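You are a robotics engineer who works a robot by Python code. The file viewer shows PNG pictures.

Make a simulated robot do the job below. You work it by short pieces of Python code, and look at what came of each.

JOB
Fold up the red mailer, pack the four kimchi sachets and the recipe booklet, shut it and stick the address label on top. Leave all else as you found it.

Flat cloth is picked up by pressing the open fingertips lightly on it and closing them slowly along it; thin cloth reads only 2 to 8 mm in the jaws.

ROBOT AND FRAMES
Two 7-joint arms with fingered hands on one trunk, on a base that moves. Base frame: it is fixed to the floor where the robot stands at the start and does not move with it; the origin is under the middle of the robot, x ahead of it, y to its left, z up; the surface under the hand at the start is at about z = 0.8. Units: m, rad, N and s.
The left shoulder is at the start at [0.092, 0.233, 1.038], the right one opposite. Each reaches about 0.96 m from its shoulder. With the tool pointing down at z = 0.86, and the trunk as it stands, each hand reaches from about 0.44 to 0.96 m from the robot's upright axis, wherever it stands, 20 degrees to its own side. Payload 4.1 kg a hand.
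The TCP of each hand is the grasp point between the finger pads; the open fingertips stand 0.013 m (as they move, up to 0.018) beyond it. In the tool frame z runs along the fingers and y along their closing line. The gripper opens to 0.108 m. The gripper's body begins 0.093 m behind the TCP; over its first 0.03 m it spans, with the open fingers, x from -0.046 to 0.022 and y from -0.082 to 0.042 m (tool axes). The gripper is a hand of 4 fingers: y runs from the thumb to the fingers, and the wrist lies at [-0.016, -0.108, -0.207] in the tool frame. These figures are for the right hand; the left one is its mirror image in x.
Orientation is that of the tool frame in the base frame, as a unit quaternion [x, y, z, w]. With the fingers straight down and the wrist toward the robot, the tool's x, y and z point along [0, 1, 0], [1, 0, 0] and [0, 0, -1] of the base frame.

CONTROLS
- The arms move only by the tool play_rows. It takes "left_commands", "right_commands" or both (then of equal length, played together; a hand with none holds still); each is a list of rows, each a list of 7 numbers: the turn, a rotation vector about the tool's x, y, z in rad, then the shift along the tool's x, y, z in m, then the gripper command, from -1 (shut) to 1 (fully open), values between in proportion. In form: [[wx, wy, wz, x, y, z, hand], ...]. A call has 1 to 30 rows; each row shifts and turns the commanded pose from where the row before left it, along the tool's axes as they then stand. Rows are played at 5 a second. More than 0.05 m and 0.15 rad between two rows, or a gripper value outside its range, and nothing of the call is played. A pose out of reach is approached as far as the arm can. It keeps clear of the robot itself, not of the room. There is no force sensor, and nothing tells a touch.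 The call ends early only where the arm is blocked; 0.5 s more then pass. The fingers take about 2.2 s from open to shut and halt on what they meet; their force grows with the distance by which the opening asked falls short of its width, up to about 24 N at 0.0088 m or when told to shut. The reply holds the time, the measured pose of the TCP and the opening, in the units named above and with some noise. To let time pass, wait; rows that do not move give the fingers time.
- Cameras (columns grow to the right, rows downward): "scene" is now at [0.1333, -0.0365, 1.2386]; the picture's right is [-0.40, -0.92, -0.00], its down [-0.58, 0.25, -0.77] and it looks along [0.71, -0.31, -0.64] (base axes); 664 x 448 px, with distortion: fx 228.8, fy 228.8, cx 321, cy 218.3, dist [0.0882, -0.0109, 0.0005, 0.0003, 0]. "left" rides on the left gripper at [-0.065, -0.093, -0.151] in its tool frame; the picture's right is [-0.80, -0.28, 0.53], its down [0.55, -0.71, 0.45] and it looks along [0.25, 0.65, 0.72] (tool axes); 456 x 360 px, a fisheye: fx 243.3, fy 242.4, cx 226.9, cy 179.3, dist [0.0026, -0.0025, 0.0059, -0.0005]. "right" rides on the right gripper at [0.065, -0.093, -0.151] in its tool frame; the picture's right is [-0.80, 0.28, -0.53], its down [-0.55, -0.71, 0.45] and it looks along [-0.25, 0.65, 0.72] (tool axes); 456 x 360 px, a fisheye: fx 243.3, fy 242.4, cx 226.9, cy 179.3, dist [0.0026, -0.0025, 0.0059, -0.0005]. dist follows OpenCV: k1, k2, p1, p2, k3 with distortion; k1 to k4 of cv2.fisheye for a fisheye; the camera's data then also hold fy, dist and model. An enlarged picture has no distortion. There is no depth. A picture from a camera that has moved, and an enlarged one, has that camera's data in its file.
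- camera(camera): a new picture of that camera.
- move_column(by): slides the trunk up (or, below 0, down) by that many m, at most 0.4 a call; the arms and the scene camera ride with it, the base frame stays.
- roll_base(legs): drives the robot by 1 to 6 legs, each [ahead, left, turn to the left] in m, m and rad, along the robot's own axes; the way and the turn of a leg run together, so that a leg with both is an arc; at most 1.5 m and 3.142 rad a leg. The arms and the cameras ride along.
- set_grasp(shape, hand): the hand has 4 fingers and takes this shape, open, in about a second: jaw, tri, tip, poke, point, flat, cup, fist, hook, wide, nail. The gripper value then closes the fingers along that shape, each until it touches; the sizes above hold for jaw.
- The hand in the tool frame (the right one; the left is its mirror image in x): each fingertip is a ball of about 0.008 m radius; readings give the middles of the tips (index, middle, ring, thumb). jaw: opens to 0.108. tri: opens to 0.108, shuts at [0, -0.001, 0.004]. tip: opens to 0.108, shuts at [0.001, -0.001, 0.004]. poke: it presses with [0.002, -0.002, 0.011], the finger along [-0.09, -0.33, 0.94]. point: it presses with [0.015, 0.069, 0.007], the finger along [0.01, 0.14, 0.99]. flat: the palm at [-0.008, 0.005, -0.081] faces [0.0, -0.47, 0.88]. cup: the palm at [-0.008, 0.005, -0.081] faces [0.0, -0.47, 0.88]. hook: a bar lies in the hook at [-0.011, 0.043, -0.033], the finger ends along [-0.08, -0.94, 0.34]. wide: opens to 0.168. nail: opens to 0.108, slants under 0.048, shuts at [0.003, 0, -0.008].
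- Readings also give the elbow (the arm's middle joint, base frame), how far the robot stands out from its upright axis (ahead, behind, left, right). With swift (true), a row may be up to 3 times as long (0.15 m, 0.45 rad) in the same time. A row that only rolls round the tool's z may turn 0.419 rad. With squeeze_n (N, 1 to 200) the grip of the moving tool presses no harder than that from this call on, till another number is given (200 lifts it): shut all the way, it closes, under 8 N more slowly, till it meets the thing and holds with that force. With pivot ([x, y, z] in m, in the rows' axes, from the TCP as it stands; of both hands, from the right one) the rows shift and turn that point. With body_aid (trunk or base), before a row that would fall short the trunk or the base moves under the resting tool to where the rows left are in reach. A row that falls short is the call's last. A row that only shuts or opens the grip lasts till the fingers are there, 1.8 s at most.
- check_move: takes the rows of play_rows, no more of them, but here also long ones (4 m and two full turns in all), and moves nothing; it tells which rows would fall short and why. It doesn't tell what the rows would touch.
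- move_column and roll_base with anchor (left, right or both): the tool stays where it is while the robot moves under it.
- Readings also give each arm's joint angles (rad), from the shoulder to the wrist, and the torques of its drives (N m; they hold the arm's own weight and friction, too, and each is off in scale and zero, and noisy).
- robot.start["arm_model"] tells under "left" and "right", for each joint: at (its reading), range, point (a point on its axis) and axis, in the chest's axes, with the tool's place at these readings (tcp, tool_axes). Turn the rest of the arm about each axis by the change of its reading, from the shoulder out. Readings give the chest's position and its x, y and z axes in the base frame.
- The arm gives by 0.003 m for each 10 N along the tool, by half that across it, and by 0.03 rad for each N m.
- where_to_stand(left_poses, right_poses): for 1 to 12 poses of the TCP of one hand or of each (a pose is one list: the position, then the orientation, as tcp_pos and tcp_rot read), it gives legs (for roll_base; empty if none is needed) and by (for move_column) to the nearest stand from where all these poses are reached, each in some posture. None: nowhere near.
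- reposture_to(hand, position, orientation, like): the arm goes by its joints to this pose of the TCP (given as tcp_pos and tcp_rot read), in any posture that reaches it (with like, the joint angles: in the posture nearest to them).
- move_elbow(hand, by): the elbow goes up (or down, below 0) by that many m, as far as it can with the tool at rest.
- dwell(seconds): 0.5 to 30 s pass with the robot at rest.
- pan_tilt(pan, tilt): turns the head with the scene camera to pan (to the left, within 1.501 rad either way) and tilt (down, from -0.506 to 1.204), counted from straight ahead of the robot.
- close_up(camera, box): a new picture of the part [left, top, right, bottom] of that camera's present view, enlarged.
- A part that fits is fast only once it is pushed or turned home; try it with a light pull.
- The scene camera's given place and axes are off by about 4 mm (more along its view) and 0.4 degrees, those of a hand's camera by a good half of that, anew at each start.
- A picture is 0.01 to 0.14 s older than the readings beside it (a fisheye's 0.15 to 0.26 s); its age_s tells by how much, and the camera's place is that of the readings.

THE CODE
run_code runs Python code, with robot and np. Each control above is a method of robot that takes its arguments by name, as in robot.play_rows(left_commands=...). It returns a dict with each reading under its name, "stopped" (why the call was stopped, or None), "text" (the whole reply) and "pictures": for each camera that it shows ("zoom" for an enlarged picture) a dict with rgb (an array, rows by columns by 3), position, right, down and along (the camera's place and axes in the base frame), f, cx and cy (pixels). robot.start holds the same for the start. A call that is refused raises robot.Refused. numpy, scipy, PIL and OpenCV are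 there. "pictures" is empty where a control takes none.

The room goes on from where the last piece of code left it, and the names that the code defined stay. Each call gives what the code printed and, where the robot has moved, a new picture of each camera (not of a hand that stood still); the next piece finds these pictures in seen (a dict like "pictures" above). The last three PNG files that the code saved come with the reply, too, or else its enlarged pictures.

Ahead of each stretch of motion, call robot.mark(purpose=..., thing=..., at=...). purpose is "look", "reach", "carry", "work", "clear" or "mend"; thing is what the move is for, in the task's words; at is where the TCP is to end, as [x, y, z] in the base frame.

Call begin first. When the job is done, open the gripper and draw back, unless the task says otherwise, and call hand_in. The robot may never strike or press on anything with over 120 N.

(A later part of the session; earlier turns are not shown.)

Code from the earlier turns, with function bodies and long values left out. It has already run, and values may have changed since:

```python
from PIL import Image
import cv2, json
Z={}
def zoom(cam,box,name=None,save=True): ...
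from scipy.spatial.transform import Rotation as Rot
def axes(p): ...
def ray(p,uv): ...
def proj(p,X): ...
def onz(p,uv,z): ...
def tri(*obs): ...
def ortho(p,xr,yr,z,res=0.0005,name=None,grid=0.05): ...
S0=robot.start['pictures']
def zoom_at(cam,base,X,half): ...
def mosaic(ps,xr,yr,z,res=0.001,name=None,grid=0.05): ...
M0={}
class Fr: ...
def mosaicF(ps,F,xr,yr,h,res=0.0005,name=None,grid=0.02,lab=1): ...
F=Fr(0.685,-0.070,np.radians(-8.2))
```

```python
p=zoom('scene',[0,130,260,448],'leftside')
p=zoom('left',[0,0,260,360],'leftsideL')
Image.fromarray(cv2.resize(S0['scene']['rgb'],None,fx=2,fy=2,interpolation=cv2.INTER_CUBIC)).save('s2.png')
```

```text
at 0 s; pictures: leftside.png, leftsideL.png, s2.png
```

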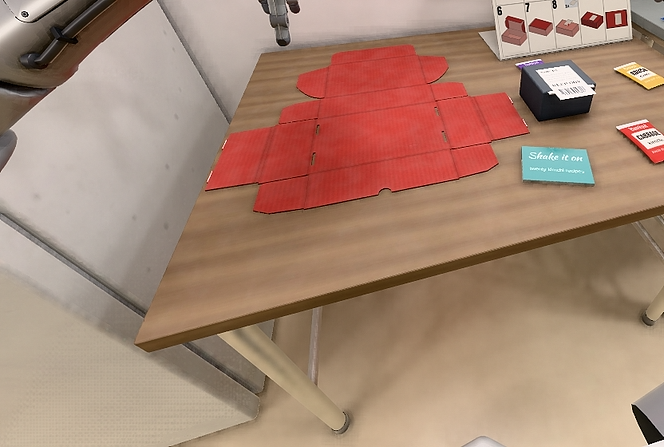

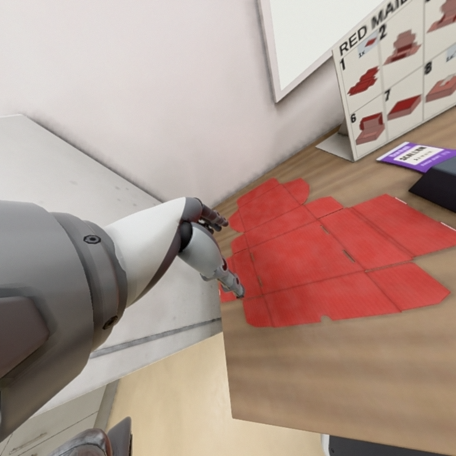

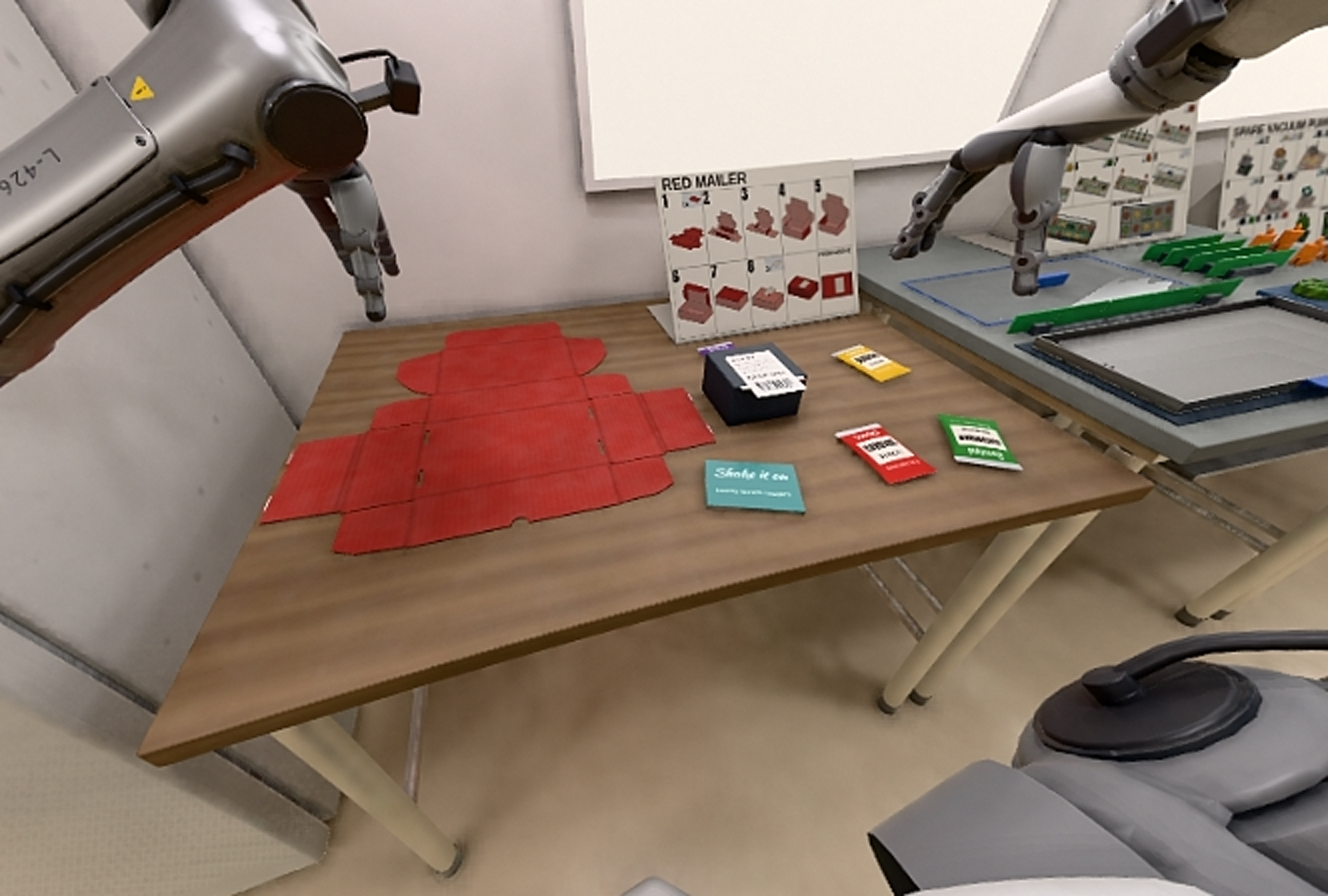

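```python
from scipy.optimize import least_squares
xr,yr,res=(-0.19,0.41),(-0.31,0.31),0.0005
ims={c:mosaicF(M0[c],F,xr,yr,0.002,res,None,grid=0) for c in M0}
def redness(im):
    f=im.astype(np.float32)+1
    r=(f[...,0]-f[...,1])/(f[...,0]+f[...,1]+20)
    return np.clip((r-0.2)/0.2,0,1)*(f[...,0]>70)
rd={c:cv2.GaussianBlur(redness(ims[c]).astype(np.float32),(0,0),2) for c in ims}
Hs={}
for c in ('left','right'):
    mask=(ims[c].sum(2)>0).astype(np.uint8)
    if c=='left':
        mask[:1050,:200]=0; mask[:420,:243]=0; mask[400:1000,:265]=0
    mask=cv2.erode(mask,np.ones((15,15),np.uint8))
    Hm=np.eye(3,dtype=np.float32)
    for s in (8,3,1):
        cc,Hm=cv2.findTransformECC(cv2.GaussianBlur(rd['scene'],(0,0),s),cv2.GaussianBlur(rd[c],(0,0),s),Hm,cv2.MOTION_HOMOGRAPHY,(3,200,1e-6),mask,1)
    Hs[c]=Hm; print(c,cc)
g=np.array([[a,b] for a in (-0.15,0.0,0.15,0.36) for b in (-0.12,0.0,0.12)])
px=np.c_[(yr[1]-g[:,1])/res,(xr[1]-g[:,0])/res]
obs={}
for c in M0:
    q=px if c=='scene' else cv2.perspectiveTransform(px.reshape(-1,1,2),Hs[c].astype(float)).reshape(-1,2)
    P=F.W(np.c_[xr[1]-q[:,1]*res,yr[1]-q[:,0]*res,np.full(len(q),0.002)])
    d=P-S0[c]['position']; obs[c]=d/np.linalg.norm(d,axis=1,keepdims=True)
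cams=list(M0)
def pts(x):
    out={}
    for i,c in enumerate(cams):
        dp=x[1+6*i:4+6*i]; dr=x[4+6*i:7+6*i]
        d=Rot.from_rotvec(dr).apply(obs[c]); o=S0[c]['position']+dp
        out[c]=o+d*((x[0]-o[2])/d[:,2])[:,None]
    return out
def resid(x):
    o=pts(x); m=sum(o.values())/3; r=[((o[c]-m)[:,:2]/0.0007).ravel() for c in cams]
    for i,c in enumerate(cams):
        s=1 if c=='scene' else 0.6
        r+= [x[1+6*i:4+6*i]/(0.003*s), x[4+6*i:7+6*i]/(0.005*s)]
    return np.concatenate(r)
sol=least_squares(resid,np.r_[0.802,np.zeros(18)],x_scale=0.001)
cov=np.linalg.inv(sol.jac.T@sol.jac)
print('top z',sol.x[0],'+-',cov[0,0]**.5,'cost',sol.cost); print(sol.x[1:].reshape(3,6))
o=pts(sol.x); m=sum(o.values())/3; print(np.c_[g,F.L(m)])
# hand profile from the scene picture
def pose_of(r,h): return np.array(r[h+'_tcp_pos'],float),Rot.from_quat(r[h+'_tcp_rot']).as_matrix()
p0,R0=pose_of(robot.start,'right')
pz=zoom('scene',[430,0,664,157])
ys=np.arange(0.10,-0.2,-0.0004); zs=np.arange(-0.27,0.03,0.0004)
ZZ,YY=np.meshgrid(zs,ys,indexing='ij'); P=p0+np.c_[np.zeros(ZZ.size),YY.ravel(),ZZ.ravel()]@R0.T
uv=proj(pz,P).reshape(*ZZ.shape,2).astype(np.float32); im=cv2.remap(pz['rgb'],uv[...,0],uv[...,1],cv2.INTER_CUBIC)
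for z in np.arange(-0.26,0.03,0.02):
    r=int((z+0.27)/0.0004); cv2.putText(im,'%d'%round(z*1000),(2,r+4),0,0.4,(255,0,0),1)
    for y in np.arange(-0.18,0.1,0.02):
        c=int((0.1-y)/0.0004); cv2.drawMarker(im,(c,r),(255,0,0),cv2.MARKER_CROSS,4,1)
        if abs(z+0.26)<1e-6: cv2.putText(im,'%d'%round(y*1000),(c-10,12),0,0.35,(255,0,0),1)
Image.fromarray(im).save('prof.png')
```

```text
left 0.9995310191888968
right 0.9982323584382984
top z 0.8068531846461373 +- 0.002380705804864333 cost 1.967858439725192
[[-0.0023 -0.0004  0.0007 -0.0004 -0.0041  0.0017]
 [-0.0001 -0.0003 -0.0011 -0.0007  0.     -0.0011]
 [ 0.0009  0.0005  0.0009  0.0021  0.0009 -0.0004]]
[[-0.15   -0.12   -0.1526 -0.1195  0.0069]
 [-0.15    0.     -0.1528 -0.0002  0.0069]
 [-0.15    0.12   -0.153   0.1191  0.0069]
 [ 0.     -0.12   -0.0028 -0.1194  0.0069]
 [ 0.      0.     -0.003   0.0001  0.0069]
 [ 0.      0.12   -0.0031  0.1197  0.0069]
 [ 0.15   -0.12    0.1475 -0.1192  0.0069]
 [ 0.15    0.      0.1474  0.0004  0.0069]
 [ 0.15    0.12    0.1472  0.1202  0.0069]
 [ 0.36   -0.12    0.3588 -0.119   0.0069]
 [ 0.36    0.      0.3587  0.0009  0.0069]
 [ 0.36    0.12    0.3586  0.1209  0.0069]]
at 0 s; pictures: prof.png
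```

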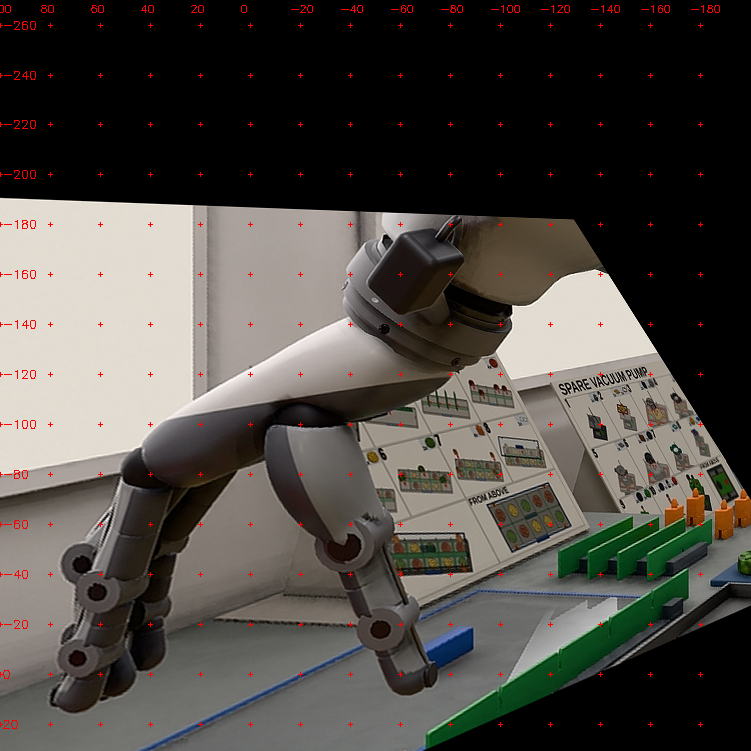

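```python
F=Fr(0.6820,-0.0695,np.radians(-8.15),z=0.803)   # h = 0 is the table top (first guess)
AM=robot.start['arm_model']
ST={k:v for k,v in robot.start.items() if k not in('pictures','arm_model')}
def chest(r=None):
    r=r or ST
    A=np.array(r['chest axes'],float).T; u,s,vt=np.linalg.svd(A)
    return np.array(r['chest position'],float),u@vt
_AM={h:dict(at=np.array(AM[h]['at']),pt=np.array(AM[h]['point']),ax=np.array(AM[h]['axis'])/np.linalg.norm(AM[h]['axis'],axis=1,keepdims=True),rg=np.array(AM[h]['range']),tcp=np.array(AM[h]['tcp']),R=Rot.from_matrix(np.array(AM[h]['tool_axes']).T).as_matrix()) for h in AM}
def rod(a,t):
    K=np.array([[0,-a[2],a[1]],[a[2],0,-a[0]],[-a[1],a[0],0]]); return np.eye(3)+np.sin(t)*K+(1-np.cos(t))*K@K
def fk(h,q,ch=None):
    m=_AM[h]; cp,cR=ch or chest(); R=cR.copy(); t=cp.copy(); P=[];A=[]
    for i in range(7):
        P.append(R@m['pt'][i]+t); A.append(R@m['ax'][i])
        Ri=rod(m['ax'][i],q[i]-m['at'][i]); t=t+R@(m['pt'][i]-Ri@m['pt'][i]); R=R@Ri
    return R@m['tcp']+t,R@m['R'],np.array(P),np.array(A)
def jac(h,q,ch=None):
    p,R,P,A=fk(h,q,ch); return np.r_[np.cross(A,p-P).T,A.T]
def ik(h,p,R,q0,ch=None,it=60,mid=0.0):
    m=_AM[h]; q=np.array(q0,float); lo,hi=m['rg'][:,0]+0.03,m['rg'][:,1]-0.03
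    for k in range(it):
        p1,R1,P,A=fk(h,q,ch); e=np.r_[p-p1,0.3*Rot.from_matrix(R@R1.T).as_rotvec()]
        if np.linalg.norm(e)<2e-4 and (mid==0 or k>it//2): break
        J=np.r_[np.cross(A,p1-P).T,0.3*A.T]
        for _ in range(3):
            dq=J.T@np.linalg.solve(J@J.T+1e-4*np.eye(6),e)
            if mid and k<=it//2:
                g=-((q-(lo+hi)/2)/((hi-lo)/2))**5*mid
                dq+=g-np.linalg.pinv(J)@J@g
            bad=((q<=lo)&(dq<0))|((q>=hi)&(dq>0))
            if not bad.any(): break
            J[:,bad]=0
        dq*=min(1,0.3/max(1e-9,abs(dq).max())); q=np.clip(q+dq,lo,hi)
    p1,R1,P,A=fk(h,q,ch)
    return q,np.linalg.norm(np.r_[p-p1,0.3*Rot.from_matrix(R@R1.T).as_rotvec()]),P
for h in('left','right'):
    p,R,P,A=fk(h,ST[h+'_joint angles']); print(h,p,ST[h+'_tcp_pos'],P[3],ST[h+'_elbow'],Rot.from_matrix(R.T@pose_of(ST,h)[1]).as_rotvec())
RD=np.array([[0,1,0],[1,0,0],[0,0,-1.]])
def ori(yaw=0,pitch=0,roll=0,Fm=None):
    "tool down; yaw about up (deg, 0: thumb toward robot), pitch>0 swings the tips toward tool +y, roll>0 swings the tips to the left of tool +y"
    Fm=Fm or F
    return Fm.R@Rot.from_euler('z',yaw,degrees=True).as_matrix()@Rot.from_euler('x',roll,degrees=True).as_matrix()@Rot.from_euler('y',-pitch,degrees=True).as_matrix()@RD
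print(ori(0,30,0),ori(0,0,30))
def postures(h,p,R,ch=None,n=40):
    rng=np.random.default_rng(0); m=_AM[h]; out=[]
    for i in range(n):
        q,e,P=ik(h,p,R,rng.uniform(m['rg'][:,0],m['rg'][:,1]),ch,mid=0.1)
        if e<1e-3 and not any(abs(q-o[0]).max()<0.3 for o in out): out.append((q,P[3]))
    return out
for h,pp,yw in(('left',[0,0.06,0.01],-20),('right',[-0.11,-0.04,0.01],0)):
    for dz in (0,0.15):
        cp,cR=chest(); print(h,dz)
        for q,el in postures(h,F.W(pp),ori(yw),(cp+[0,0,dz],cR)): print('  ',q.round(2),el.round(2))
```

```text
left [0.67   0.0244 1.0525] [0.6741, 0.0226, 1.0505] [0.4678 0.3049 1.0616] [0.4678, 0.3036, 1.063] [0.0036 0.0015 0.0007]
right [ 0.4377 -0.5081  1.0708] [0.4424, -0.5104, 1.0692] [ 0.0006 -0.4694  1.3169] [0.0036, -0.4681, 1.3177] [ 0.0049 -0.0001  0.0006]
[[ 0.1418  0.8573  0.495 ]
 [ 0.9899 -0.1228 -0.0709]
 [ 0.      0.5    -0.866 ]] [[ 0.1228  0.9899  0.0709]
 [ 0.8573 -0.1418  0.495 ]
 [ 0.5     0.     -0.866 ]]
left 0
   [ 1.23  0.57 -0.85  1.44 -2.16  1.28 -2.65] [0.45 0.34 0.95]
   [ 1.53  0.7  -1.37  1.42 -1.86  0.96 -2.48] [0.46 0.35 1.07]
   [ 1.18  0.56 -1.    1.77  0.84 -1.35  0.85] [0.44 0.34 0.93]
   [ 1.97  0.62 -2.12  1.41 -1.35  0.45 -2.45] [0.44 0.28 1.2 ]
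   [ 1.02  0.34 -0.42  1.47 -2.48  1.55 -2.89] [0.43 0.29 0.86]
   [ 0.91  0.12 -0.44  1.69  0.42 -1.72  0.37] [0.4  0.22 0.8 ]
   [ 1.95  0.66 -2.12  1.8   1.03 -0.5   1.49] [0.44 0.3  1.2 ]
   [ 2.17  0.49 -2.54  1.72  0.56 -0.13  2.18] [0.42 0.22 1.25]
   [ 1.56  0.73 -1.55  1.8   1.01 -0.94  1.15] [0.45 0.36 1.07]
left 0.15
   [ 1.84  0.41 -2.49  1.55  0.21 -0.26  2.41] [0.47 0.23 1.28]
   [ 1.04  0.5  -0.94  1.35 -2.31  1.06 -2.66] [0.43 0.34 1.03]
   [ 1.36  0.59 -1.47  1.32 -2.05  0.77 -2.4 ] [0.46 0.33 1.13]
   [ 1.91  0.31 -2.48  1.29 -1.49  0.1  -2.07] [0.46 0.18 1.29]
   [ 0.86  0.38 -0.92  1.61  0.53 -1.24  0.67] [0.39 0.31 0.95]
   [ 0.85  0.34 -0.58  1.38 -2.53  1.25 -2.89] [0.39 0.31 0.95]
   [ 0.67  0.01 -0.45  1.54  0.22 -1.44  0.22] [0.33 0.2  0.88]
   [ 1.56  0.59 -1.99  1.65  0.68 -0.6   1.55] [0.47 0.32 1.2 ]
right 0
   [ 1.28  0.84 -1.02  2.01 -2.24  1.69 -1.69] [ 0.42 -0.43  1.  ]
   [ 1.55  0.9  -1.37  2.   -2.11  1.46 -1.52] [ 0.42 -0.42  1.09]
   [ 1.16  0.81 -1.15  2.31  0.76 -1.8   1.72] [ 0.41 -0.43  0.96]
   [ 2.2   0.71 -2.21  1.97 -1.89  0.84 -1.18] [ 0.39 -0.29  1.28]
   [ 1.82  0.92 -1.93  2.33  0.88 -1.25  2.14] [ 0.41 -0.4   1.17]
   [ 2.42  0.44 -2.54  1.96 -1.83  0.48 -0.98] [ 0.35 -0.18  1.32]
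right 0.15
   [ 0.85  0.68 -0.89  1.96 -2.65  1.65 -1.86] [ 0.37 -0.42  0.99]
   [ 1.24  0.78 -1.39  1.93 -2.44  1.42 -1.48] [ 0.43 -0.41  1.12]
   [ 1.6   0.72 -1.84  1.91 -2.31  1.17 -1.18] [ 0.45 -0.35  1.23]
   [ 0.66  0.55 -1.01  2.1   0.22 -1.75  1.38] [ 0.33 -0.39  0.92]
   [ 0.3  -0.11 -0.43  1.96 -0.35 -1.73  0.52] [ 0.21 -0.18  0.81]
   [ 1.4   0.79 -1.89  2.17  0.53 -1.34  2.15] [ 0.44 -0.4   1.16]
   [ 2.06  0.3  -2.46  1.88 -2.26  0.7  -0.57] [ 0.44 -0.16  1.34]
at 0 s; pictures: none, as the robot has not moved
```

```python
def tipsW(r,h):
    p,R=pose_of(r,h); return p+np.array(r[h+'_fingertips'])@R.T
def mark_pts(p,X,name,r=0.008,scale=1):
    im=p['rgb'].copy()
    if scale!=1: im=cv2.resize(im,None,fx=scale,fy=scale,interpolation=cv2.INTER_CUBIC)
    X=np.array(X).reshape(-1,3)
    for x,uv in zip(X,proj(p,X)):
        c=tuple(int(round(v)) for v in (uv+0.5)*scale-0.5)
        cv2.drawMarker(im,c,(0,255,0),cv2.MARKER_CROSS,7,1)
        if r: cv2.circle(im,c,int(scale*p['f']*r/((x-p['position'])@p['along'])),(0,255,0),1)
    Image.fromarray(im).save(name+'.png')
T=tipsW(robot.start,'right')
p=zoom_at('scene',S0['scene'],T[3],12); mark_pts(p,T,'n1')
p=zoom_at('scene',S0['scene'],T[1],14); mark_pts(p,T,'n2')
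p=zoom_at('right',S0['right'],T[3],25); mark_pts(p,T,'n3',scale=1.5)
```

```text
at 0 s; pictures: n1.png, n2.png, n3.png
```

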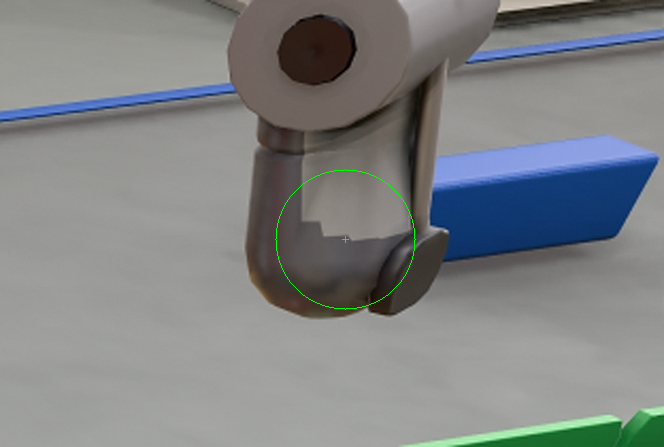

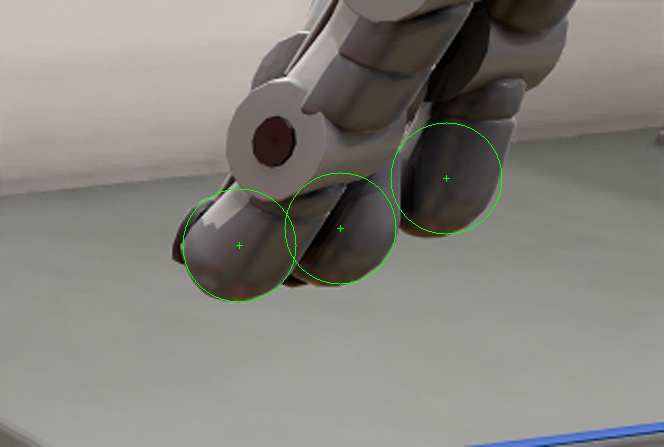

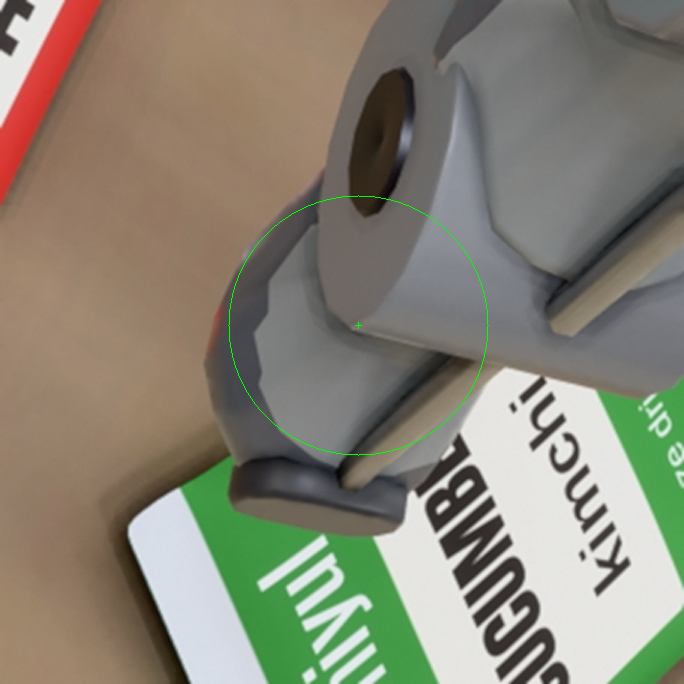

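```python
def chest_at(a,b,dz,yaw=0):
    p=F.W([a+0.0077,b,0]); p[2]=1.0175+dz
    return p,F.R@Rot.from_euler('z',yaw).as_matrix()
key={'right':[('front',[-0.14,-0.05,0.0],0,0),('lid',[0.29,-0.13,0.0],0,0),('lidup',[0.03,-0.13,0.22],0,0),('side',[0,-0.27,0],90,0),('sidein',[0,-0.10,0.03],90,0),('sidetop',[0,-0.10,0.16],90,0),
 ('purple',[0.15,-0.40,0],90,0),('purple2',[0.15,-0.40,0],-80,0),('radish',[0.06,-0.64,0],100,0),('green',[-0.17,-0.65,0],60,0),('red',[-0.16,-0.5,0],95,0),('book',[-0.17,-0.3,0],-20,0),('label',[-0.06,-0.39,0.07],0,70)],
 'left':[('hold',[0,0.11,0],-90,0),('side',[0,0.27,0],-90,0),('sidetop',[0,0.10,0.16],-90,0),('ear',[0.08,0.18,0.05],-30,0),('earf',[-0.1,0.18,0.05],0,0)]}
for a,b,dz in((-0.60,-0.06,0.0),(-0.60,-0.06,0.17)):
    ch=chest_at(a,b,dz); print('stand',a,b,dz)
    for h in key:
        for n,p,yw,pt in key[h]:
            q,e,P=ik(h,F.W(p),ori(yw,pt),[1.3,0.7,-1.6,1.9,0.6,-1.1,1.2],ch,mid=0.15)
            print('  ',h,n,'err %.3f'%e,q.round(2),F.L(P[3]).round(2))
print(F.L([-0.005,-0.0013,0]))
```

```text
stand -0.6 -0.06 0.0
   right front err 0.000 [ 1.3   0.56 -1.35  2.48  0.79 -1.95  2.03] [-0.14 -0.39  0.16]
   right lid err 0.000 [ 1.48  0.4  -1.35  0.88  1.08 -1.02  0.92] [-0.12 -0.31  0.21]
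   right lidup err 0.000 [ 1.88  0.98 -1.4   2.05  1.36 -1.41  1.51] [-0.2  -0.47  0.41]
   right side err 0.000 [ 1.31  1.22 -1.25  1.86  2.09 -1.   -0.81] [-0.25 -0.58  0.26]
   right sidein err 0.000 [ 1.47  0.93 -1.31  1.88  1.9  -0.9  -0.41] [-0.18 -0.49  0.27]
   right sidetop err 0.000 [ 1.58  0.95 -1.11  1.81  2.04 -1.14 -0.37] [-0.18 -0.48  0.32]
   right purple err 0.000 [ 1.31  0.88 -1.01  0.84  2.06 -1.53 -1.35] [-0.18 -0.49  0.22]
   right purple2 err 0.000 [ 1.5   0.89 -1.59  1.46  1.22 -1.69  2.27] [-0.17 -0.48  0.27]
   right radish err 0.027 [ 1.16  1.05 -0.63  0.6   1.76 -1.96 -1.85] [-0.23 -0.56  0.21]
   right green err 0.000 [ 1.35  1.96 -1.68  1.73  2.53 -1.02 -1.38] [-0.51 -0.66  0.34]
   right red err 0.000 [ 1.33  1.8  -1.5   1.98  2.44 -1.14 -1.48] [-0.45 -0.66  0.33]
   right book err 0.091 [ 0.65  0.96 -0.69  2.48  0.74 -1.98  1.55] [-0.3  -0.58  0.06]
   right label err 0.000 [ 0.32  1.47 -1.07  2.26 -1.16 -1.26  2.24] [-0.45 -0.67  0.16]
   left hold err 0.000 [ 1.34  1.15 -1.28  1.89  2.03 -0.95 -0.7 ] [-0.23  0.45  0.26]
   left side err 0.000 [ 1.22  1.35 -1.18  1.72  2.22 -1.15 -1.09] [-0.3   0.5   0.26]
   left sidetop err 0.000 [ 1.52  1.17 -1.08  1.81  2.17 -1.22 -0.59] [-0.23  0.44  0.32]
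   left ear err 0.000 [ 1.39  1.27 -1.38  1.97  1.3  -0.85  0.62] [-0.27  0.47  0.29]
   left earf err 0.032 [ 0.65  0.86 -0.37  2.48  0.84 -1.98  1.09] [-0.29  0.44  0.04]
stand -0.6 -0.06 0.17
   right front err 0.000 [ 0.99  0.5  -1.61  2.24  0.3  -1.77  1.93] [-0.19 -0.4   0.21]
   right lid err 0.000 [ 1.36  0.11 -1.72  0.37  1.39 -0.66  0.8 ] [-0.14 -0.22  0.29]
   right lidup err 0.000 [ 1.52  0.9  -1.44  2.14  0.95 -1.4   1.67] [-0.17 -0.48  0.45]
   right side err 0.000 [ 1.43  1.01 -2.14  1.48 -0.23  0.59  1.28] [-0.2  -0.53  0.42]
   right sidein err 0.000 [ 1.29  0.81 -1.5   1.79  1.72 -0.67 -0.49] [-0.17 -0.47  0.36]
   right sidetop err 0.000 [ 1.44  0.91 -1.37  1.88  1.85 -0.83 -0.43] [-0.17 -0.49  0.43]
   right purple err 0.012 [ 1.16  0.57 -2.54  0.06  0.4   1.5   1.06] [-0.17 -0.42  0.26]
   right purple2 err 0.000 [ 1.1   0.7  -1.33  1.24  0.84 -1.65  2.23] [-0.18 -0.46  0.28]
   right radish err 0.064 [ 1.19  0.95 -2.54  0.41  0.25  1.59  0.54] [-0.22 -0.54  0.33]
   right green err 0.000 [ 0.81  1.7  -1.81  1.45 -0.07  0.79  0.95] [-0.45 -0.67  0.43]
   right red err 0.000 [ 1.03  1.56 -1.84  1.6  -0.51  0.88  1.  ] [-0.39 -0.66  0.42]
   right book err 0.000 [ 0.21  0.87 -0.96  2.48 -0.   -1.77  1.52] [-0.43 -0.57  0.13]
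   right label err 0.000 [ 0.21  1.16 -1.14  1.84 -1.47 -1.27  2.44] [-0.45 -0.64  0.22]
   left hold err 0.000 [ 1.51  0.92 -2.24  1.53 -0.09  0.5   1.23] [-0.18  0.38  0.43]
   left side err 0.000 [ 1.27  1.16 -1.98  1.32 -0.35  0.83  1.2 ] [-0.25  0.46  0.39]
   left sidetop err 0.000 [ 1.34  1.13 -1.29  1.89  2.   -0.93 -0.68] [-0.23  0.44  0.43]
   left ear err 0.000 [ 1.11  1.13 -1.45  1.86  0.91 -0.65  0.76] [-0.25  0.46  0.36]
   left earf err 0.000 [ 0.83  1.26 -1.42  2.45  0.32 -1.28  1.64] [-0.32  0.51  0.32]
[-0.6897 -0.0299 -0.803 ]
at 0 s; pictures: none, as the robot has not moved
```

```python
p=zoom('scene',[0,250,220,448],'cab1')
p=zoom('left',[0,200,230,360],'cab2')
p=zoom('right',[0,0,120,200],'cab3')
```

```text
at 0 s; pictures: cab1.png, cab2.png, cab3.png
```

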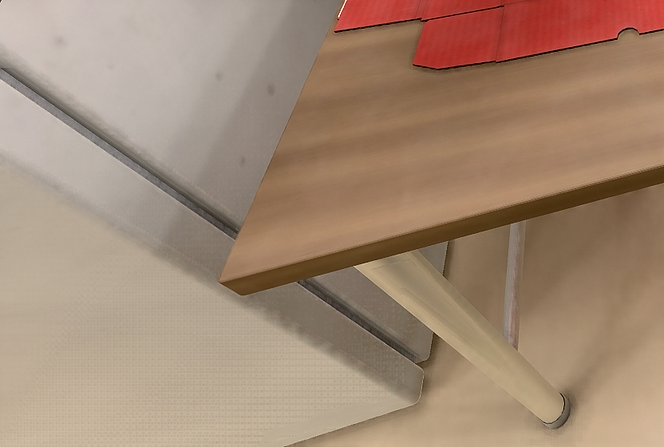

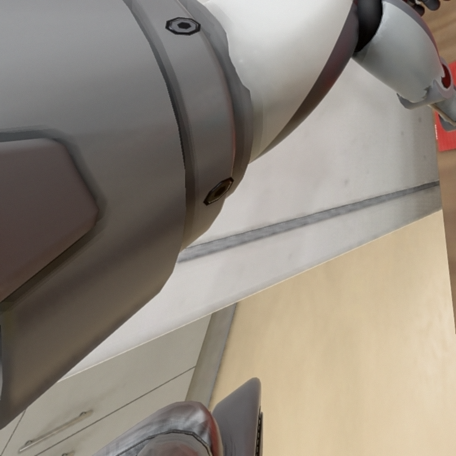

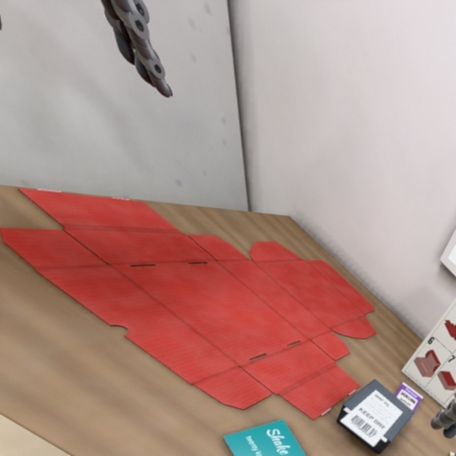

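```python
def vline(*obs):
    A=[];b=[]
    for p,uv in obs:
        d=ray(p,uv)[0][:2]; d/=np.linalg.norm(d); n=np.array([-d[1],d[0]]); A.append(n); b.append(n@p['position'][:2])
    return np.linalg.lstsq(np.array(A),np.array(b),rcond=None)[0]
g=vline((Z['cab1'],(0,72)),(Z['cab1'],(230,232)),(Z['cab2'],(180,258)),(Z['cab2'],(436,186))); print('gasket',g,F.L([*g,0]))
g=vline((Z['cab1'],(0,152)),(Z['cab1'],(200,275)),(Z['cab2'],(60,380)),(Z['cab2'],(436,210))); print('front',g,F.L([*g,0]))
g=vline((Z['cab3'],(229,10)),(Z['cab3'],(248,200)),(S0['scene'],(40,48)),(S0['scene'],(148,212))); print('back',g,F.L([*g,0]))
print(F.L(onz(Z['cab1'],[(420,402),(432,360),(447,250)],0.0)))
print('table corners',F.L(onz(S0['scene'],[(69,377),(172,166),(577,243)],0.803)))
```

```text
gasket [0.6174 0.4135] [-0.1325  0.469  -0.803 ]
front [0.5681 0.4179] [-0.1818  0.4664 -0.803 ]
back [1.1907 0.3299] [ 0.4469  0.4674 -0.803 ]
[[-0.1693  0.4879 -0.803 ]
 [-0.1105  0.4794 -0.803 ]
 [ 0.0828  0.4856 -0.803 ]]
table corners [[-0.3052  0.2914 -0.    ]
 [ 0.4332  0.2968  0.    ]
 [-0.2966 -0.7692  0.    ]]
at 0 s; pictures: none, as the robot has not moved
```

```python
for a,b,dz in((-0.60,-0.15,0.12),):
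    ch=chest_at(a,b,dz,np.radians(8.15)); print('stand',a,b,dz,F.W([a,b,0]))
    for h in key:
        for n,p,yw,pt in key[h]:
            q,e,P=ik(h,F.W(p),ori(yw,pt),[1.3,0.7,-1.6,1.9,0.6,-1.1,1.2],ch,mid=0.15)
            print('  ',h,n,'err %.3f'%e,q.round(2),F.L(P[3]).round(2))
def quat(R): return Rot.from_matrix(R).as_quat().tolist()
def P7(p,R): return [float(v) for v in p]+quat(R)
r=robot.where_to_stand(right_poses=[P7(F.W(p),ori(yw,pt)) for n,p,yw,pt in key['right'][:6]],left_poses=[P7(F.W(p),ori(yw,pt)) for n,p,yw,pt in key['left']])
print(r['text'])
```

```text
stand -0.6 -0.15 0.12 [ 0.0668 -0.1329  0.803 ]
   right front err 0.000 [ 1.3   0.44 -1.69  2.26  0.62 -1.8   2.28] [-0.1  -0.37  0.26]
   right lid err 0.000 [ 1.3   0.35 -1.37  0.8   0.89 -0.94  1.1 ] [-0.1  -0.33  0.26]
   right lidup err 0.000 [ 1.69  0.9  -1.48  2.14  1.1  -1.46  1.8 ] [-0.12 -0.49  0.46]
   right side err 0.000 [ 1.23  1.19 -1.5   1.95  1.85 -0.64 -0.64] [-0.18 -0.62  0.35]
   right sidein err 0.000 [ 1.42  0.86 -1.59  1.89  1.62 -0.58 -0.19] [-0.11 -0.5   0.36]
   right sidetop err 0.000 [ 1.52  0.95 -1.37  1.94  1.79 -0.82 -0.19] [-0.12 -0.52  0.41]
   right purple err 0.000 [ 1.06  0.99 -1.04  1.15  2.03 -1.21 -1.24] [-0.16 -0.58  0.28]
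   right purple2 err 0.000 [ 1.22  0.86 -1.46  1.5   1.06 -1.74  2.47] [-0.13 -0.52  0.29]
   right radish err 0.000 [ 1.1   1.22 -1.88  0.62 -0.3   1.5   0.83] [-0.21 -0.65  0.31]
   right green err 0.000 [-0.15  2.   -0.94  1.87  0.18  0.57  0.81] [-0.42 -0.73  0.47]
   right red err 0.000 [ 1.12  1.78 -1.64  2.18  2.28 -0.7  -1.42] [-0.36 -0.73  0.43]
   right book err 0.000 [-0.07 -0.17 -0.43  2.45 -0.68 -1.88  0.44] [-0.5  -0.3  -0.04]
   right label err 0.000 [ 0.14  1.15 -1.11  2.09 -1.37 -1.41  2.13] [-0.39 -0.7   0.16]
   left hold err 0.000 [ 1.16  0.96 -1.24  1.62  1.98 -1.02 -1.02] [-0.28  0.37  0.29]
   left side err 0.000 [ 1.06  1.06 -1.11  1.34  2.1  -1.27 -1.38] [-0.32  0.4   0.29]
   left sidetop err 0.000 [ 1.36  1.05 -1.14  1.7   2.11 -1.18 -0.86] [-0.28  0.38  0.37]
   left ear err 0.000 [ 1.28  1.1  -1.48  1.74  1.3  -0.63  0.38] [-0.3   0.4   0.35]
   left earf err 0.000 [ 0.98  1.37 -1.39  2.4   0.54 -1.07  1.43] [-0.41  0.46  0.33]
legs: [[0.15, 0.0, 0.0]]
by: 0.0
at 0 s; pictures: scene
```

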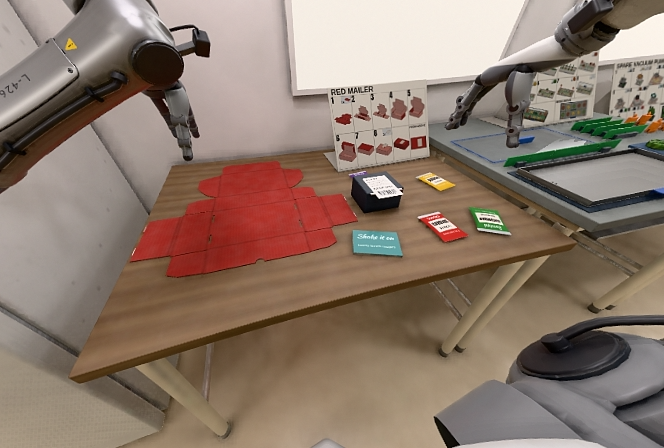

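```python
from scipy.spatial.transform import Slerp
CMD={h:[*pose_of(robot.start,h),1.0] for h in('left','right')}
PIC={}
def upd(r):
    for k,v in r.items():
        if k not in('pictures','text'): ST[k]=v
    for k,v in (r.get('pictures') or {}).items(): PIC[k]=v
    if r.get('stopped'): print('STOPPED:',r['stopped'])
    return r
def sync(h):
    CMD[h][0],CMD[h][1]=pose_of(ST,h)
def mm(v): return np.round(np.array(v)*1000,1)
def rep(hs=('left','right'),tips=True):
    for h in hs:
        p,R=pose_of(ST,h)
        print(h,'tcp',mm(F.L(p)),'meas-cmd',mm((p-CMD[h][0])@F.R),'rot err',np.round(Rot.from_matrix(CMD[h][1].T@R).as_rotvec(),3),'open %.4f'%ST[h+'_opening'],ST[h+'_shape'])
        if tips: print('   tips tool',mm(ST[h+'_fingertips']).tolist(),'\n   tips F',mm(F.L(tipsW(ST,h))).tolist())
        print('   q',np.round(ST[h+'_joint angles'],2),'tau',ST[h+'_joint torques'],'elbow',np.round(F.L(ST[h+'_elbow']),2))
    print('t',ST['t'])
def mark(purpose,thing,at): robot.mark(purpose=purpose,thing=thing,at=[float(v) for v in at])
mark('reach','red mailer',ST['left_tcp_pos'])
r=upd(robot.roll_base(legs=[[0.07,-0.128,0.0]],anchor='left')); print(r['text'])
r=upd(robot.move_column(by=0.14,anchor='left')); print(r['text'])
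rep()
```

```text
t: 3.7
left_tcp_pos: [0.6726, 0.021, 1.051]
left_tcp_rot: [0.707, 0.707, 0.0, -0.001]
left_opening: 0.1075
left_shape: jaw
left_fingertips: [[-0.0085, 0.0606, 0.0043], [0.0101, 0.0612, 0.0043], [0.0274, 0.0618, -0.0003], [0.0072, -0.0611, 0.0018]]
left_joint angles: [1.339, 0.841, -0.565, 2.117, 1.164, -2.026, 1.248]
left_joint torques: [20.4, 4.96, 6.59, 0.46, -1.42, 0.22, 0.07]
left_elbow: [0.4939, 0.2966, 1.0431]
right_tcp_pos: [0.5108, -0.6393, 1.069]
right_tcp_rot: [0.707, 0.707, -0.001, -0.001]
right_opening: 0.1075
right_shape: jaw
right_fingertips: [[0.0093, 0.0614, 0.004], [-0.0098, 0.0615, 0.0042], [-0.0283, 0.0619, -0.0002], [-0.0074, -0.0607, 0.0015]]
right_joint angles: [0.449, 2.562, -0.754, 1.862, -0.436, 0.716, 2.7]
right_joint torques: [4.59, 13.38, 7.57, -5.48, 1.35, -0.9, -0.1]
right_elbow: [0.0706, -0.6005, 1.3201]
trunk travel left (down, up): [-0.527, 0.413]
robot x, y, heading: [0.0705, -0.13, 0.002]
stands out: [0.685, 0.289, 0.504, 0.639]
chest position: [0.0723, -0.1304, 1.0194]
chest axes: [[1.0, 0.0002, -0.0027], [-0.0002, 1.0, 0.0007], [0.0027, -0.0007, 1.0]]
head pan, tilt: [-0.41, 0.684]
t: 6.5
left_tcp_pos: [0.6726, 0.0209, 1.0507]
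left_tcp_rot: [0.707, 0.707, 0.0, -0.001]
left_opening: 0.1075
left_shape: jaw
left_fingertips: [[-0.0085, 0.0606, 0.0043], [0.0101, 0.0612, 0.0043], [0.0274, 0.0618, -0.0003], [0.0072, -0.0611, 0.0018]]
left_joint angles: [1.082, 0.85, -0.712, 2.251, 0.916, -1.866, 1.288]
left_joint torques: [19.27, 5.33, 8.16, 2.72, -1.29, 0.16, 0.15]
left_elbow: [0.4675, 0.323, 1.092]
right_tcp_pos: [0.5123, -0.6389, 1.2095]
right_tcp_rot: [0.707, 0.707, -0.001, -0.001]
right_opening: 0.1075
right_shape: jaw
right_fingertips: [[0.0093, 0.0614, 0.004], [-0.0098, 0.0615, 0.0042], [-0.0283, 0.0619, -0.0002], [-0.0074, -0.0607, 0.0015]]
right_joint angles: [0.447, 2.566, -0.749, 1.857, -0.431, 0.723, 2.697]
right_joint torques: [4.52, 13.87, 7.87, -5.43, 1.37, -0.87, -0.02]
right_elbow: [0.0712, -0.599, 1.4599]
trunk travel left (down, up): [-0.667, 0.273]
robot x, y, heading: [0.0705, -0.1299, 0.002]
stands out: [0.685, 0.289, 0.529, 0.64]
chest position: [0.073, -0.1311, 1.1575]
chest axes: [[1.0, 0.0002, -0.0029], [-0.0002, 1.0, 0.0009], [0.0029, -0.0009, 1.0]]
head pan, tilt: [-0.41, 0.684]
left tcp [-22.1  88.2 247.7] meas-cmd [-1.2 -1.9  0.2] rot err [0. 0. 0.] open 0.1075 jaw
   tips tool [[-8.5, 60.6, 4.3], [10.1, 61.2, 4.3], [27.4, 61.8, -0.3], [7.2, -61.1, 1.8]] 
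   tips F [[39.1, 88.3, 243.3], [37.0, 106.8, 243.3], [35.2, 124.0, 248.0], [-83.6, 86.6, 246.0]]
   q [ 1.08  0.85 -0.71  2.25  0.92 -1.87  1.29] tau [19.27, 5.33, 8.16, 2.72, -1.29, 0.16, 0.15] elbow [-0.27  0.36  0.29]
right tcp [ -87.3 -587.7  406.5] meas-cmd [  87.4 -117.3  140.3] rot err [0. 0. 0.] open 0.1075 jaw
   tips tool [[9.3, 61.4, 4.0], [-9.8, 61.5, 4.2], [-28.3, 61.9, -0.2], [-7.4, -60.7, 1.5]] 
   tips F [[-27.8, -569.8, 402.3], [-25.0, -588.7, 402.1], [-22.0, -606.9, 406.5], [-146.3, -603.6, 405.2]]
   q [ 0.45  2.57 -0.75  1.86 -0.43  0.72  2.7 ] tau [4.52, 13.87, 7.87, -5.43, 1.37, -0.87, -0.02] elbow [-0.53 -0.61  0.66]
t 6.5
at 6 s; pictures: scene, right
```

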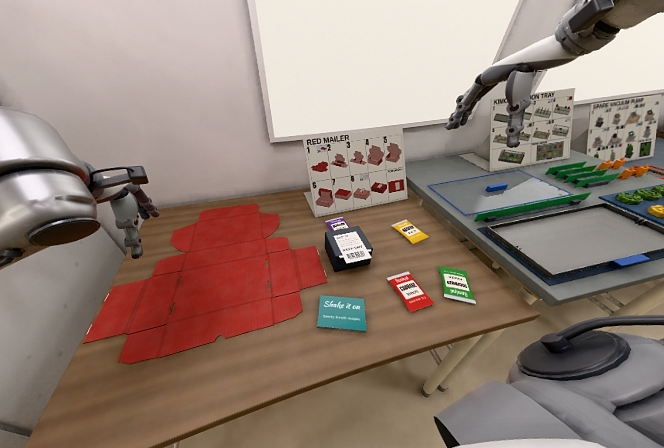

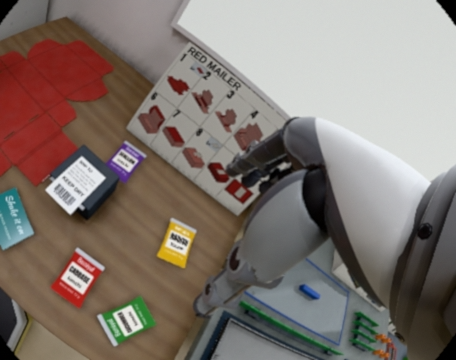

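```python
def snap(cam):
    r=robot.camera(camera=cam); p=r['pictures'][cam]; PIC[cam]=p; return p
def zooms(cam,Xs,half):
    base=snap(cam); ps=[base]; H,W=base['rgb'].shape[:2]
    for X in Xs:
        uv=proj(base,X)[0]
        if 0<uv[0]<W and 0<uv[1]<H:
            q=zoom_at(cam,base,X,half)
            if q: ps.append(q)
    return ps
G=[F.W([a,b,0]) for a in(-0.15,0.0,0.15,0.32) for b in np.arange(0.22,-0.72,-0.15)]
M1={'scene':zooms('scene',G,38),'right':zooms('right',G,45)}
mosaicF(M1['scene'],F,(-0.33,0.45),(-0.8,0.32),0.003,0.001,'m1',grid=0.05)
def rows_from(h,poses):
    p,R,g=CMD[h]; rows=[]
    for p1,R1,g1 in poses:
        rows.append([*map(float,Rot.from_matrix(R.T@R1).as_rotvec()),*map(float,R.T@(p1-p)),float(np.clip(g1,-1,1))]); p,R=p1,R1
    return rows
from scipy.interpolate import PchipInterpolator,CubicSpline
def path(h,way,v=0.045,w=0.14,n=None,ease=True,smooth=True,start=None):
    "way: list of (p in base frame, R or None, grip or None); a flowing path from the commanded pose"
    p,R,g=start or CMD[h]; Ps=[p];Rs=[R];Gs=[g]
    for x in way:
        x=list(x)+[None]*(3-len(x))
        Ps.append(np.array(x[0],float) if x[0] is not None else Ps[-1]); Rs.append(x[1] if x[1] is not None else Rs[-1]); Gs.append(x[2] if x[2] is not None else Gs[-1])
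    Ps=np.array(Ps); RR=Rot.from_matrix(np.array(Rs))
    d=np.maximum(np.maximum(np.linalg.norm(np.diff(Ps,axis=0),axis=1)/v,(RR[:-1].inv()*RR[1:]).magnitude()/w),1e-3)
    s=np.r_[0,np.cumsum(d)]
    f=PchipInterpolator(s,Ps@F.R) if smooth else (lambda t:np.stack([np.interp(t,s,(Ps@F.R)[:,i]) for i in range(3)],-1))
    sl=Slerp(s,RR); N=n or max(1,int(np.ceil(s[-1]*(1.0)+(1 if ease and s[-1]>2 else 0))))
    while True:
        if ease and N>=4:
            wt=np.ones(N); wt[0]=0.55; wt[-1]=0.45; t=np.cumsum(wt)/wt.sum()*s[-1]
        else: t=np.arange(1,N+1)/N*s[-1]
        t=np.minimum(t,s[-1]); pp=f(t)@F.R.T; rr=sl(t)
        st=np.linalg.norm(np.diff(np.r_[Ps[:1],pp],axis=0),axis=1).max()
        ra=Rot.from_matrix(np.r_[[Rs[0]],rr.as_matrix()]); sr=(ra[:-1].inv()*ra[1:]).magnitude().max()
        if st<0.0495 and sr<0.149: break
        N+=1
    return [(pp[i],rr[i].as_matrix(),float(np.interp(t[i],s,Gs))) for i in range(N)]
def check(L=None,R=None):
    kw={}
    n=max(len(L or []),len(R or []))
    for h,P in(('left',L),('right',R)):
        if P:
            P=P+[P[-1]]*(n-len(P)); k=int(np.ceil(n/30)); P=P[::-1][::k][::-1]; kw[h+'_commands']=rows_from(h,P)
    r=robot.check_move(**kw); print('check:',r['text']); return r
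def play(L=None,R=None,**opt):
    n=max(len(L or []),len(R or [])); PP={h:P+[P[-1]]*(n-len(P)) for h,P in(('left',L),('right',R)) if P}
    for i in range(0,n,30):
        kw={h+'_commands':rows_from(h,P[i:i+30]) for h,P in PP.items()}
        r=upd(robot.play_rows(**kw,**opt))
        for h,P in PP.items(): CMD[h]=list(P[i:i+30][-1])
        if r.get('stopped'):
            print(r['text'][:600])
            for h in PP: sync(h)
            return r
    return r
def sim_q(h,P,q0=None):
    q=np.array(q0 if q0 is not None else ST[h+'_joint angles']); out=[]
    for p,R,g in P:
        q,e,J=ik(h,p,R,q); out.append((q,e,F.L(J[3])))
    E=np.array([o[2] for o in out]); print(h,'sim max err %.4f'%max(o[1] for o in out),'q end',out[-1][0].round(2),'elbow min',E.min(0).round(2),'max',E.max(0).round(2))
    return out
sync('left'); sync('right')
PL=path('left',[(F.W([0.005,0.10,0.035]),ori(-80))]); print(len(PL)); check(L=PL); sim_q('left',PL);
q,e,J=ik('right',F.W([-0.14,-0.06,0.06]),ori(10),[1.3,0.7,-1.7,2.1,0.6,-1.5,2.0],mid=0.1); print(q,e,F.L(J[3]))
```

```text
12
check: every row is in reach
left fingertips at the last pose, as now bent (base frame): [[0.694, -0.032, 0.835], [0.713, -0.031, 0.835], [0.731, -0.031, 0.839], [0.706, 0.091, 0.837]]
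left sim max err 0.0000 q end [ 0.88  0.84 -0.79  1.71  1.61 -1.23 -0.7 ] elbow min [-0.33  0.36  0.22] max [-0.27  0.39  0.28]
[ 1.3962  0.5576 -1.6894  2.3749  0.6301 -1.6787  2.152 ] 1.7583172777297458e-07 [-0.0938 -0.3959  0.326 ]
at 6 s; pictures: scene, m1.png
```

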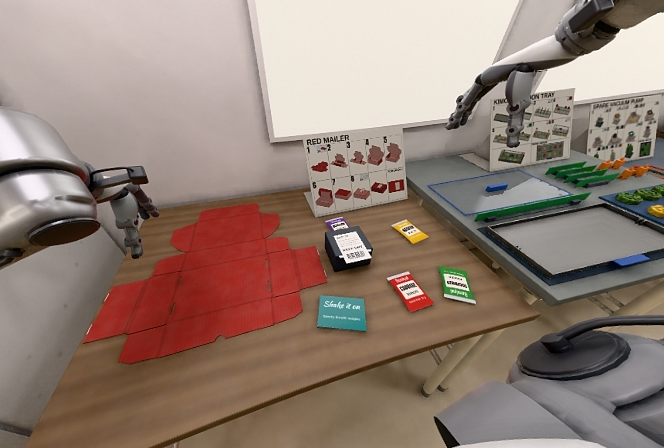

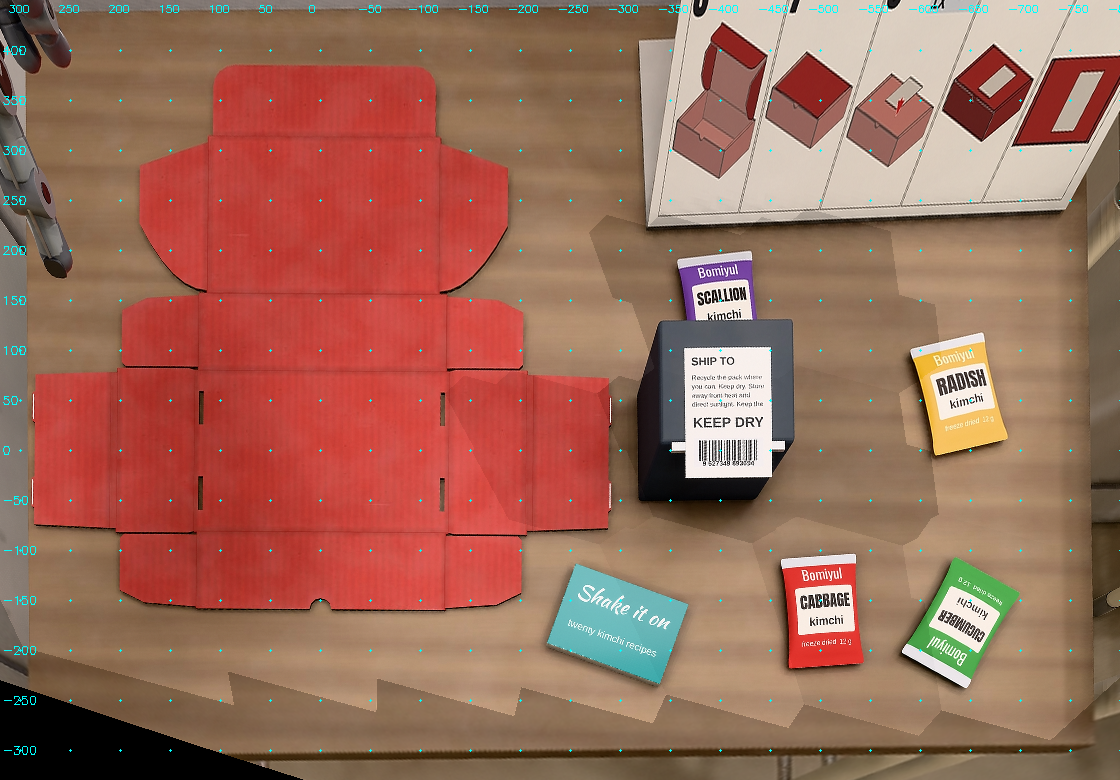

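```python
mark('reach','red mailer (hold its base)',PL[-1][0])
play(L=PL)
mark('reach','red mailer front wall',F.W([-0.15,-0.065,0.10]))
upd(robot.set_grasp(shape='nail',hand='right'))
r=upd(robot.reposture_to(hand='right',position=F.W([-0.15,-0.065,0.10]).tolist(),orientation=quat(ori(10)),like=q.tolist()))
print(r['text'][:200]); 
CMD['right']=[F.W([-0.15,-0.065,0.10]),ori(10),1.0]
rep()
```

```text
t: 15.5
left_tcp_pos: [0.701, 0.0319, 0.8393]
left_tcp_rot: [1.0, 0.015, -0.001, 0.001]
left_opening: 0.1075
left_shape: jaw
left_fingertips: [[-0.0085, 0.0606, 0.0043], [0.0098, 0.0619, 0.0027], [0.0
left tcp [  4.4 103.1  36.3] meas-cmd [-0.6  3.1  1.3] rot err [-0.002 -0.002  0.002] open 0.1075 jaw
   tips tool [[-8.5, 60.6, 4.3], [9.8, 61.9, 2.7], [27.4, 61.8, -0.3], [7.2, -61.1, 1.8]] 
   tips F [[6.4, 41.9, 32.1], [24.7, 43.8, 33.7], [42.0, 46.9, 36.7], [1.1, 164.5, 34.4]]
   q [ 0.89  0.86 -0.81  1.72  1.62 -1.21 -0.7 ] tau [20.21, 7.86, 8.66, 4.99, -0.46, 0.56, 0.09] elbow [-0.31  0.37  0.24]
right tcp [-149.8  -65.6  100.3] meas-cmd [ 0.2 -0.6  0.3] rot err [ 0.003  0.    -0.002] open 0.1000 nail
   tips tool [[-0.4, 61.1, 2.4], [-9.6, -4.6, -49.7], [-26.2, -6.5, -58.6], [-7.4, -60.7, 1.5]] 
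   tips F [[-89.6, -55.3, 97.7], [-152.5, -75.8, 150.0], [-151.5, -92.5, 158.9], [-208.3, -83.5, 99.0]]
   q [ 1.42  0.58 -1.59  2.46  0.72 -1.76  2.15] tau [19.07, 5.2, 9.42, 3.49, -1.27, -0.55, -0.05] elbow [-0.09 -0.4   0.34]
t 15.5
at 16 s; pictures: scene, right, left
```

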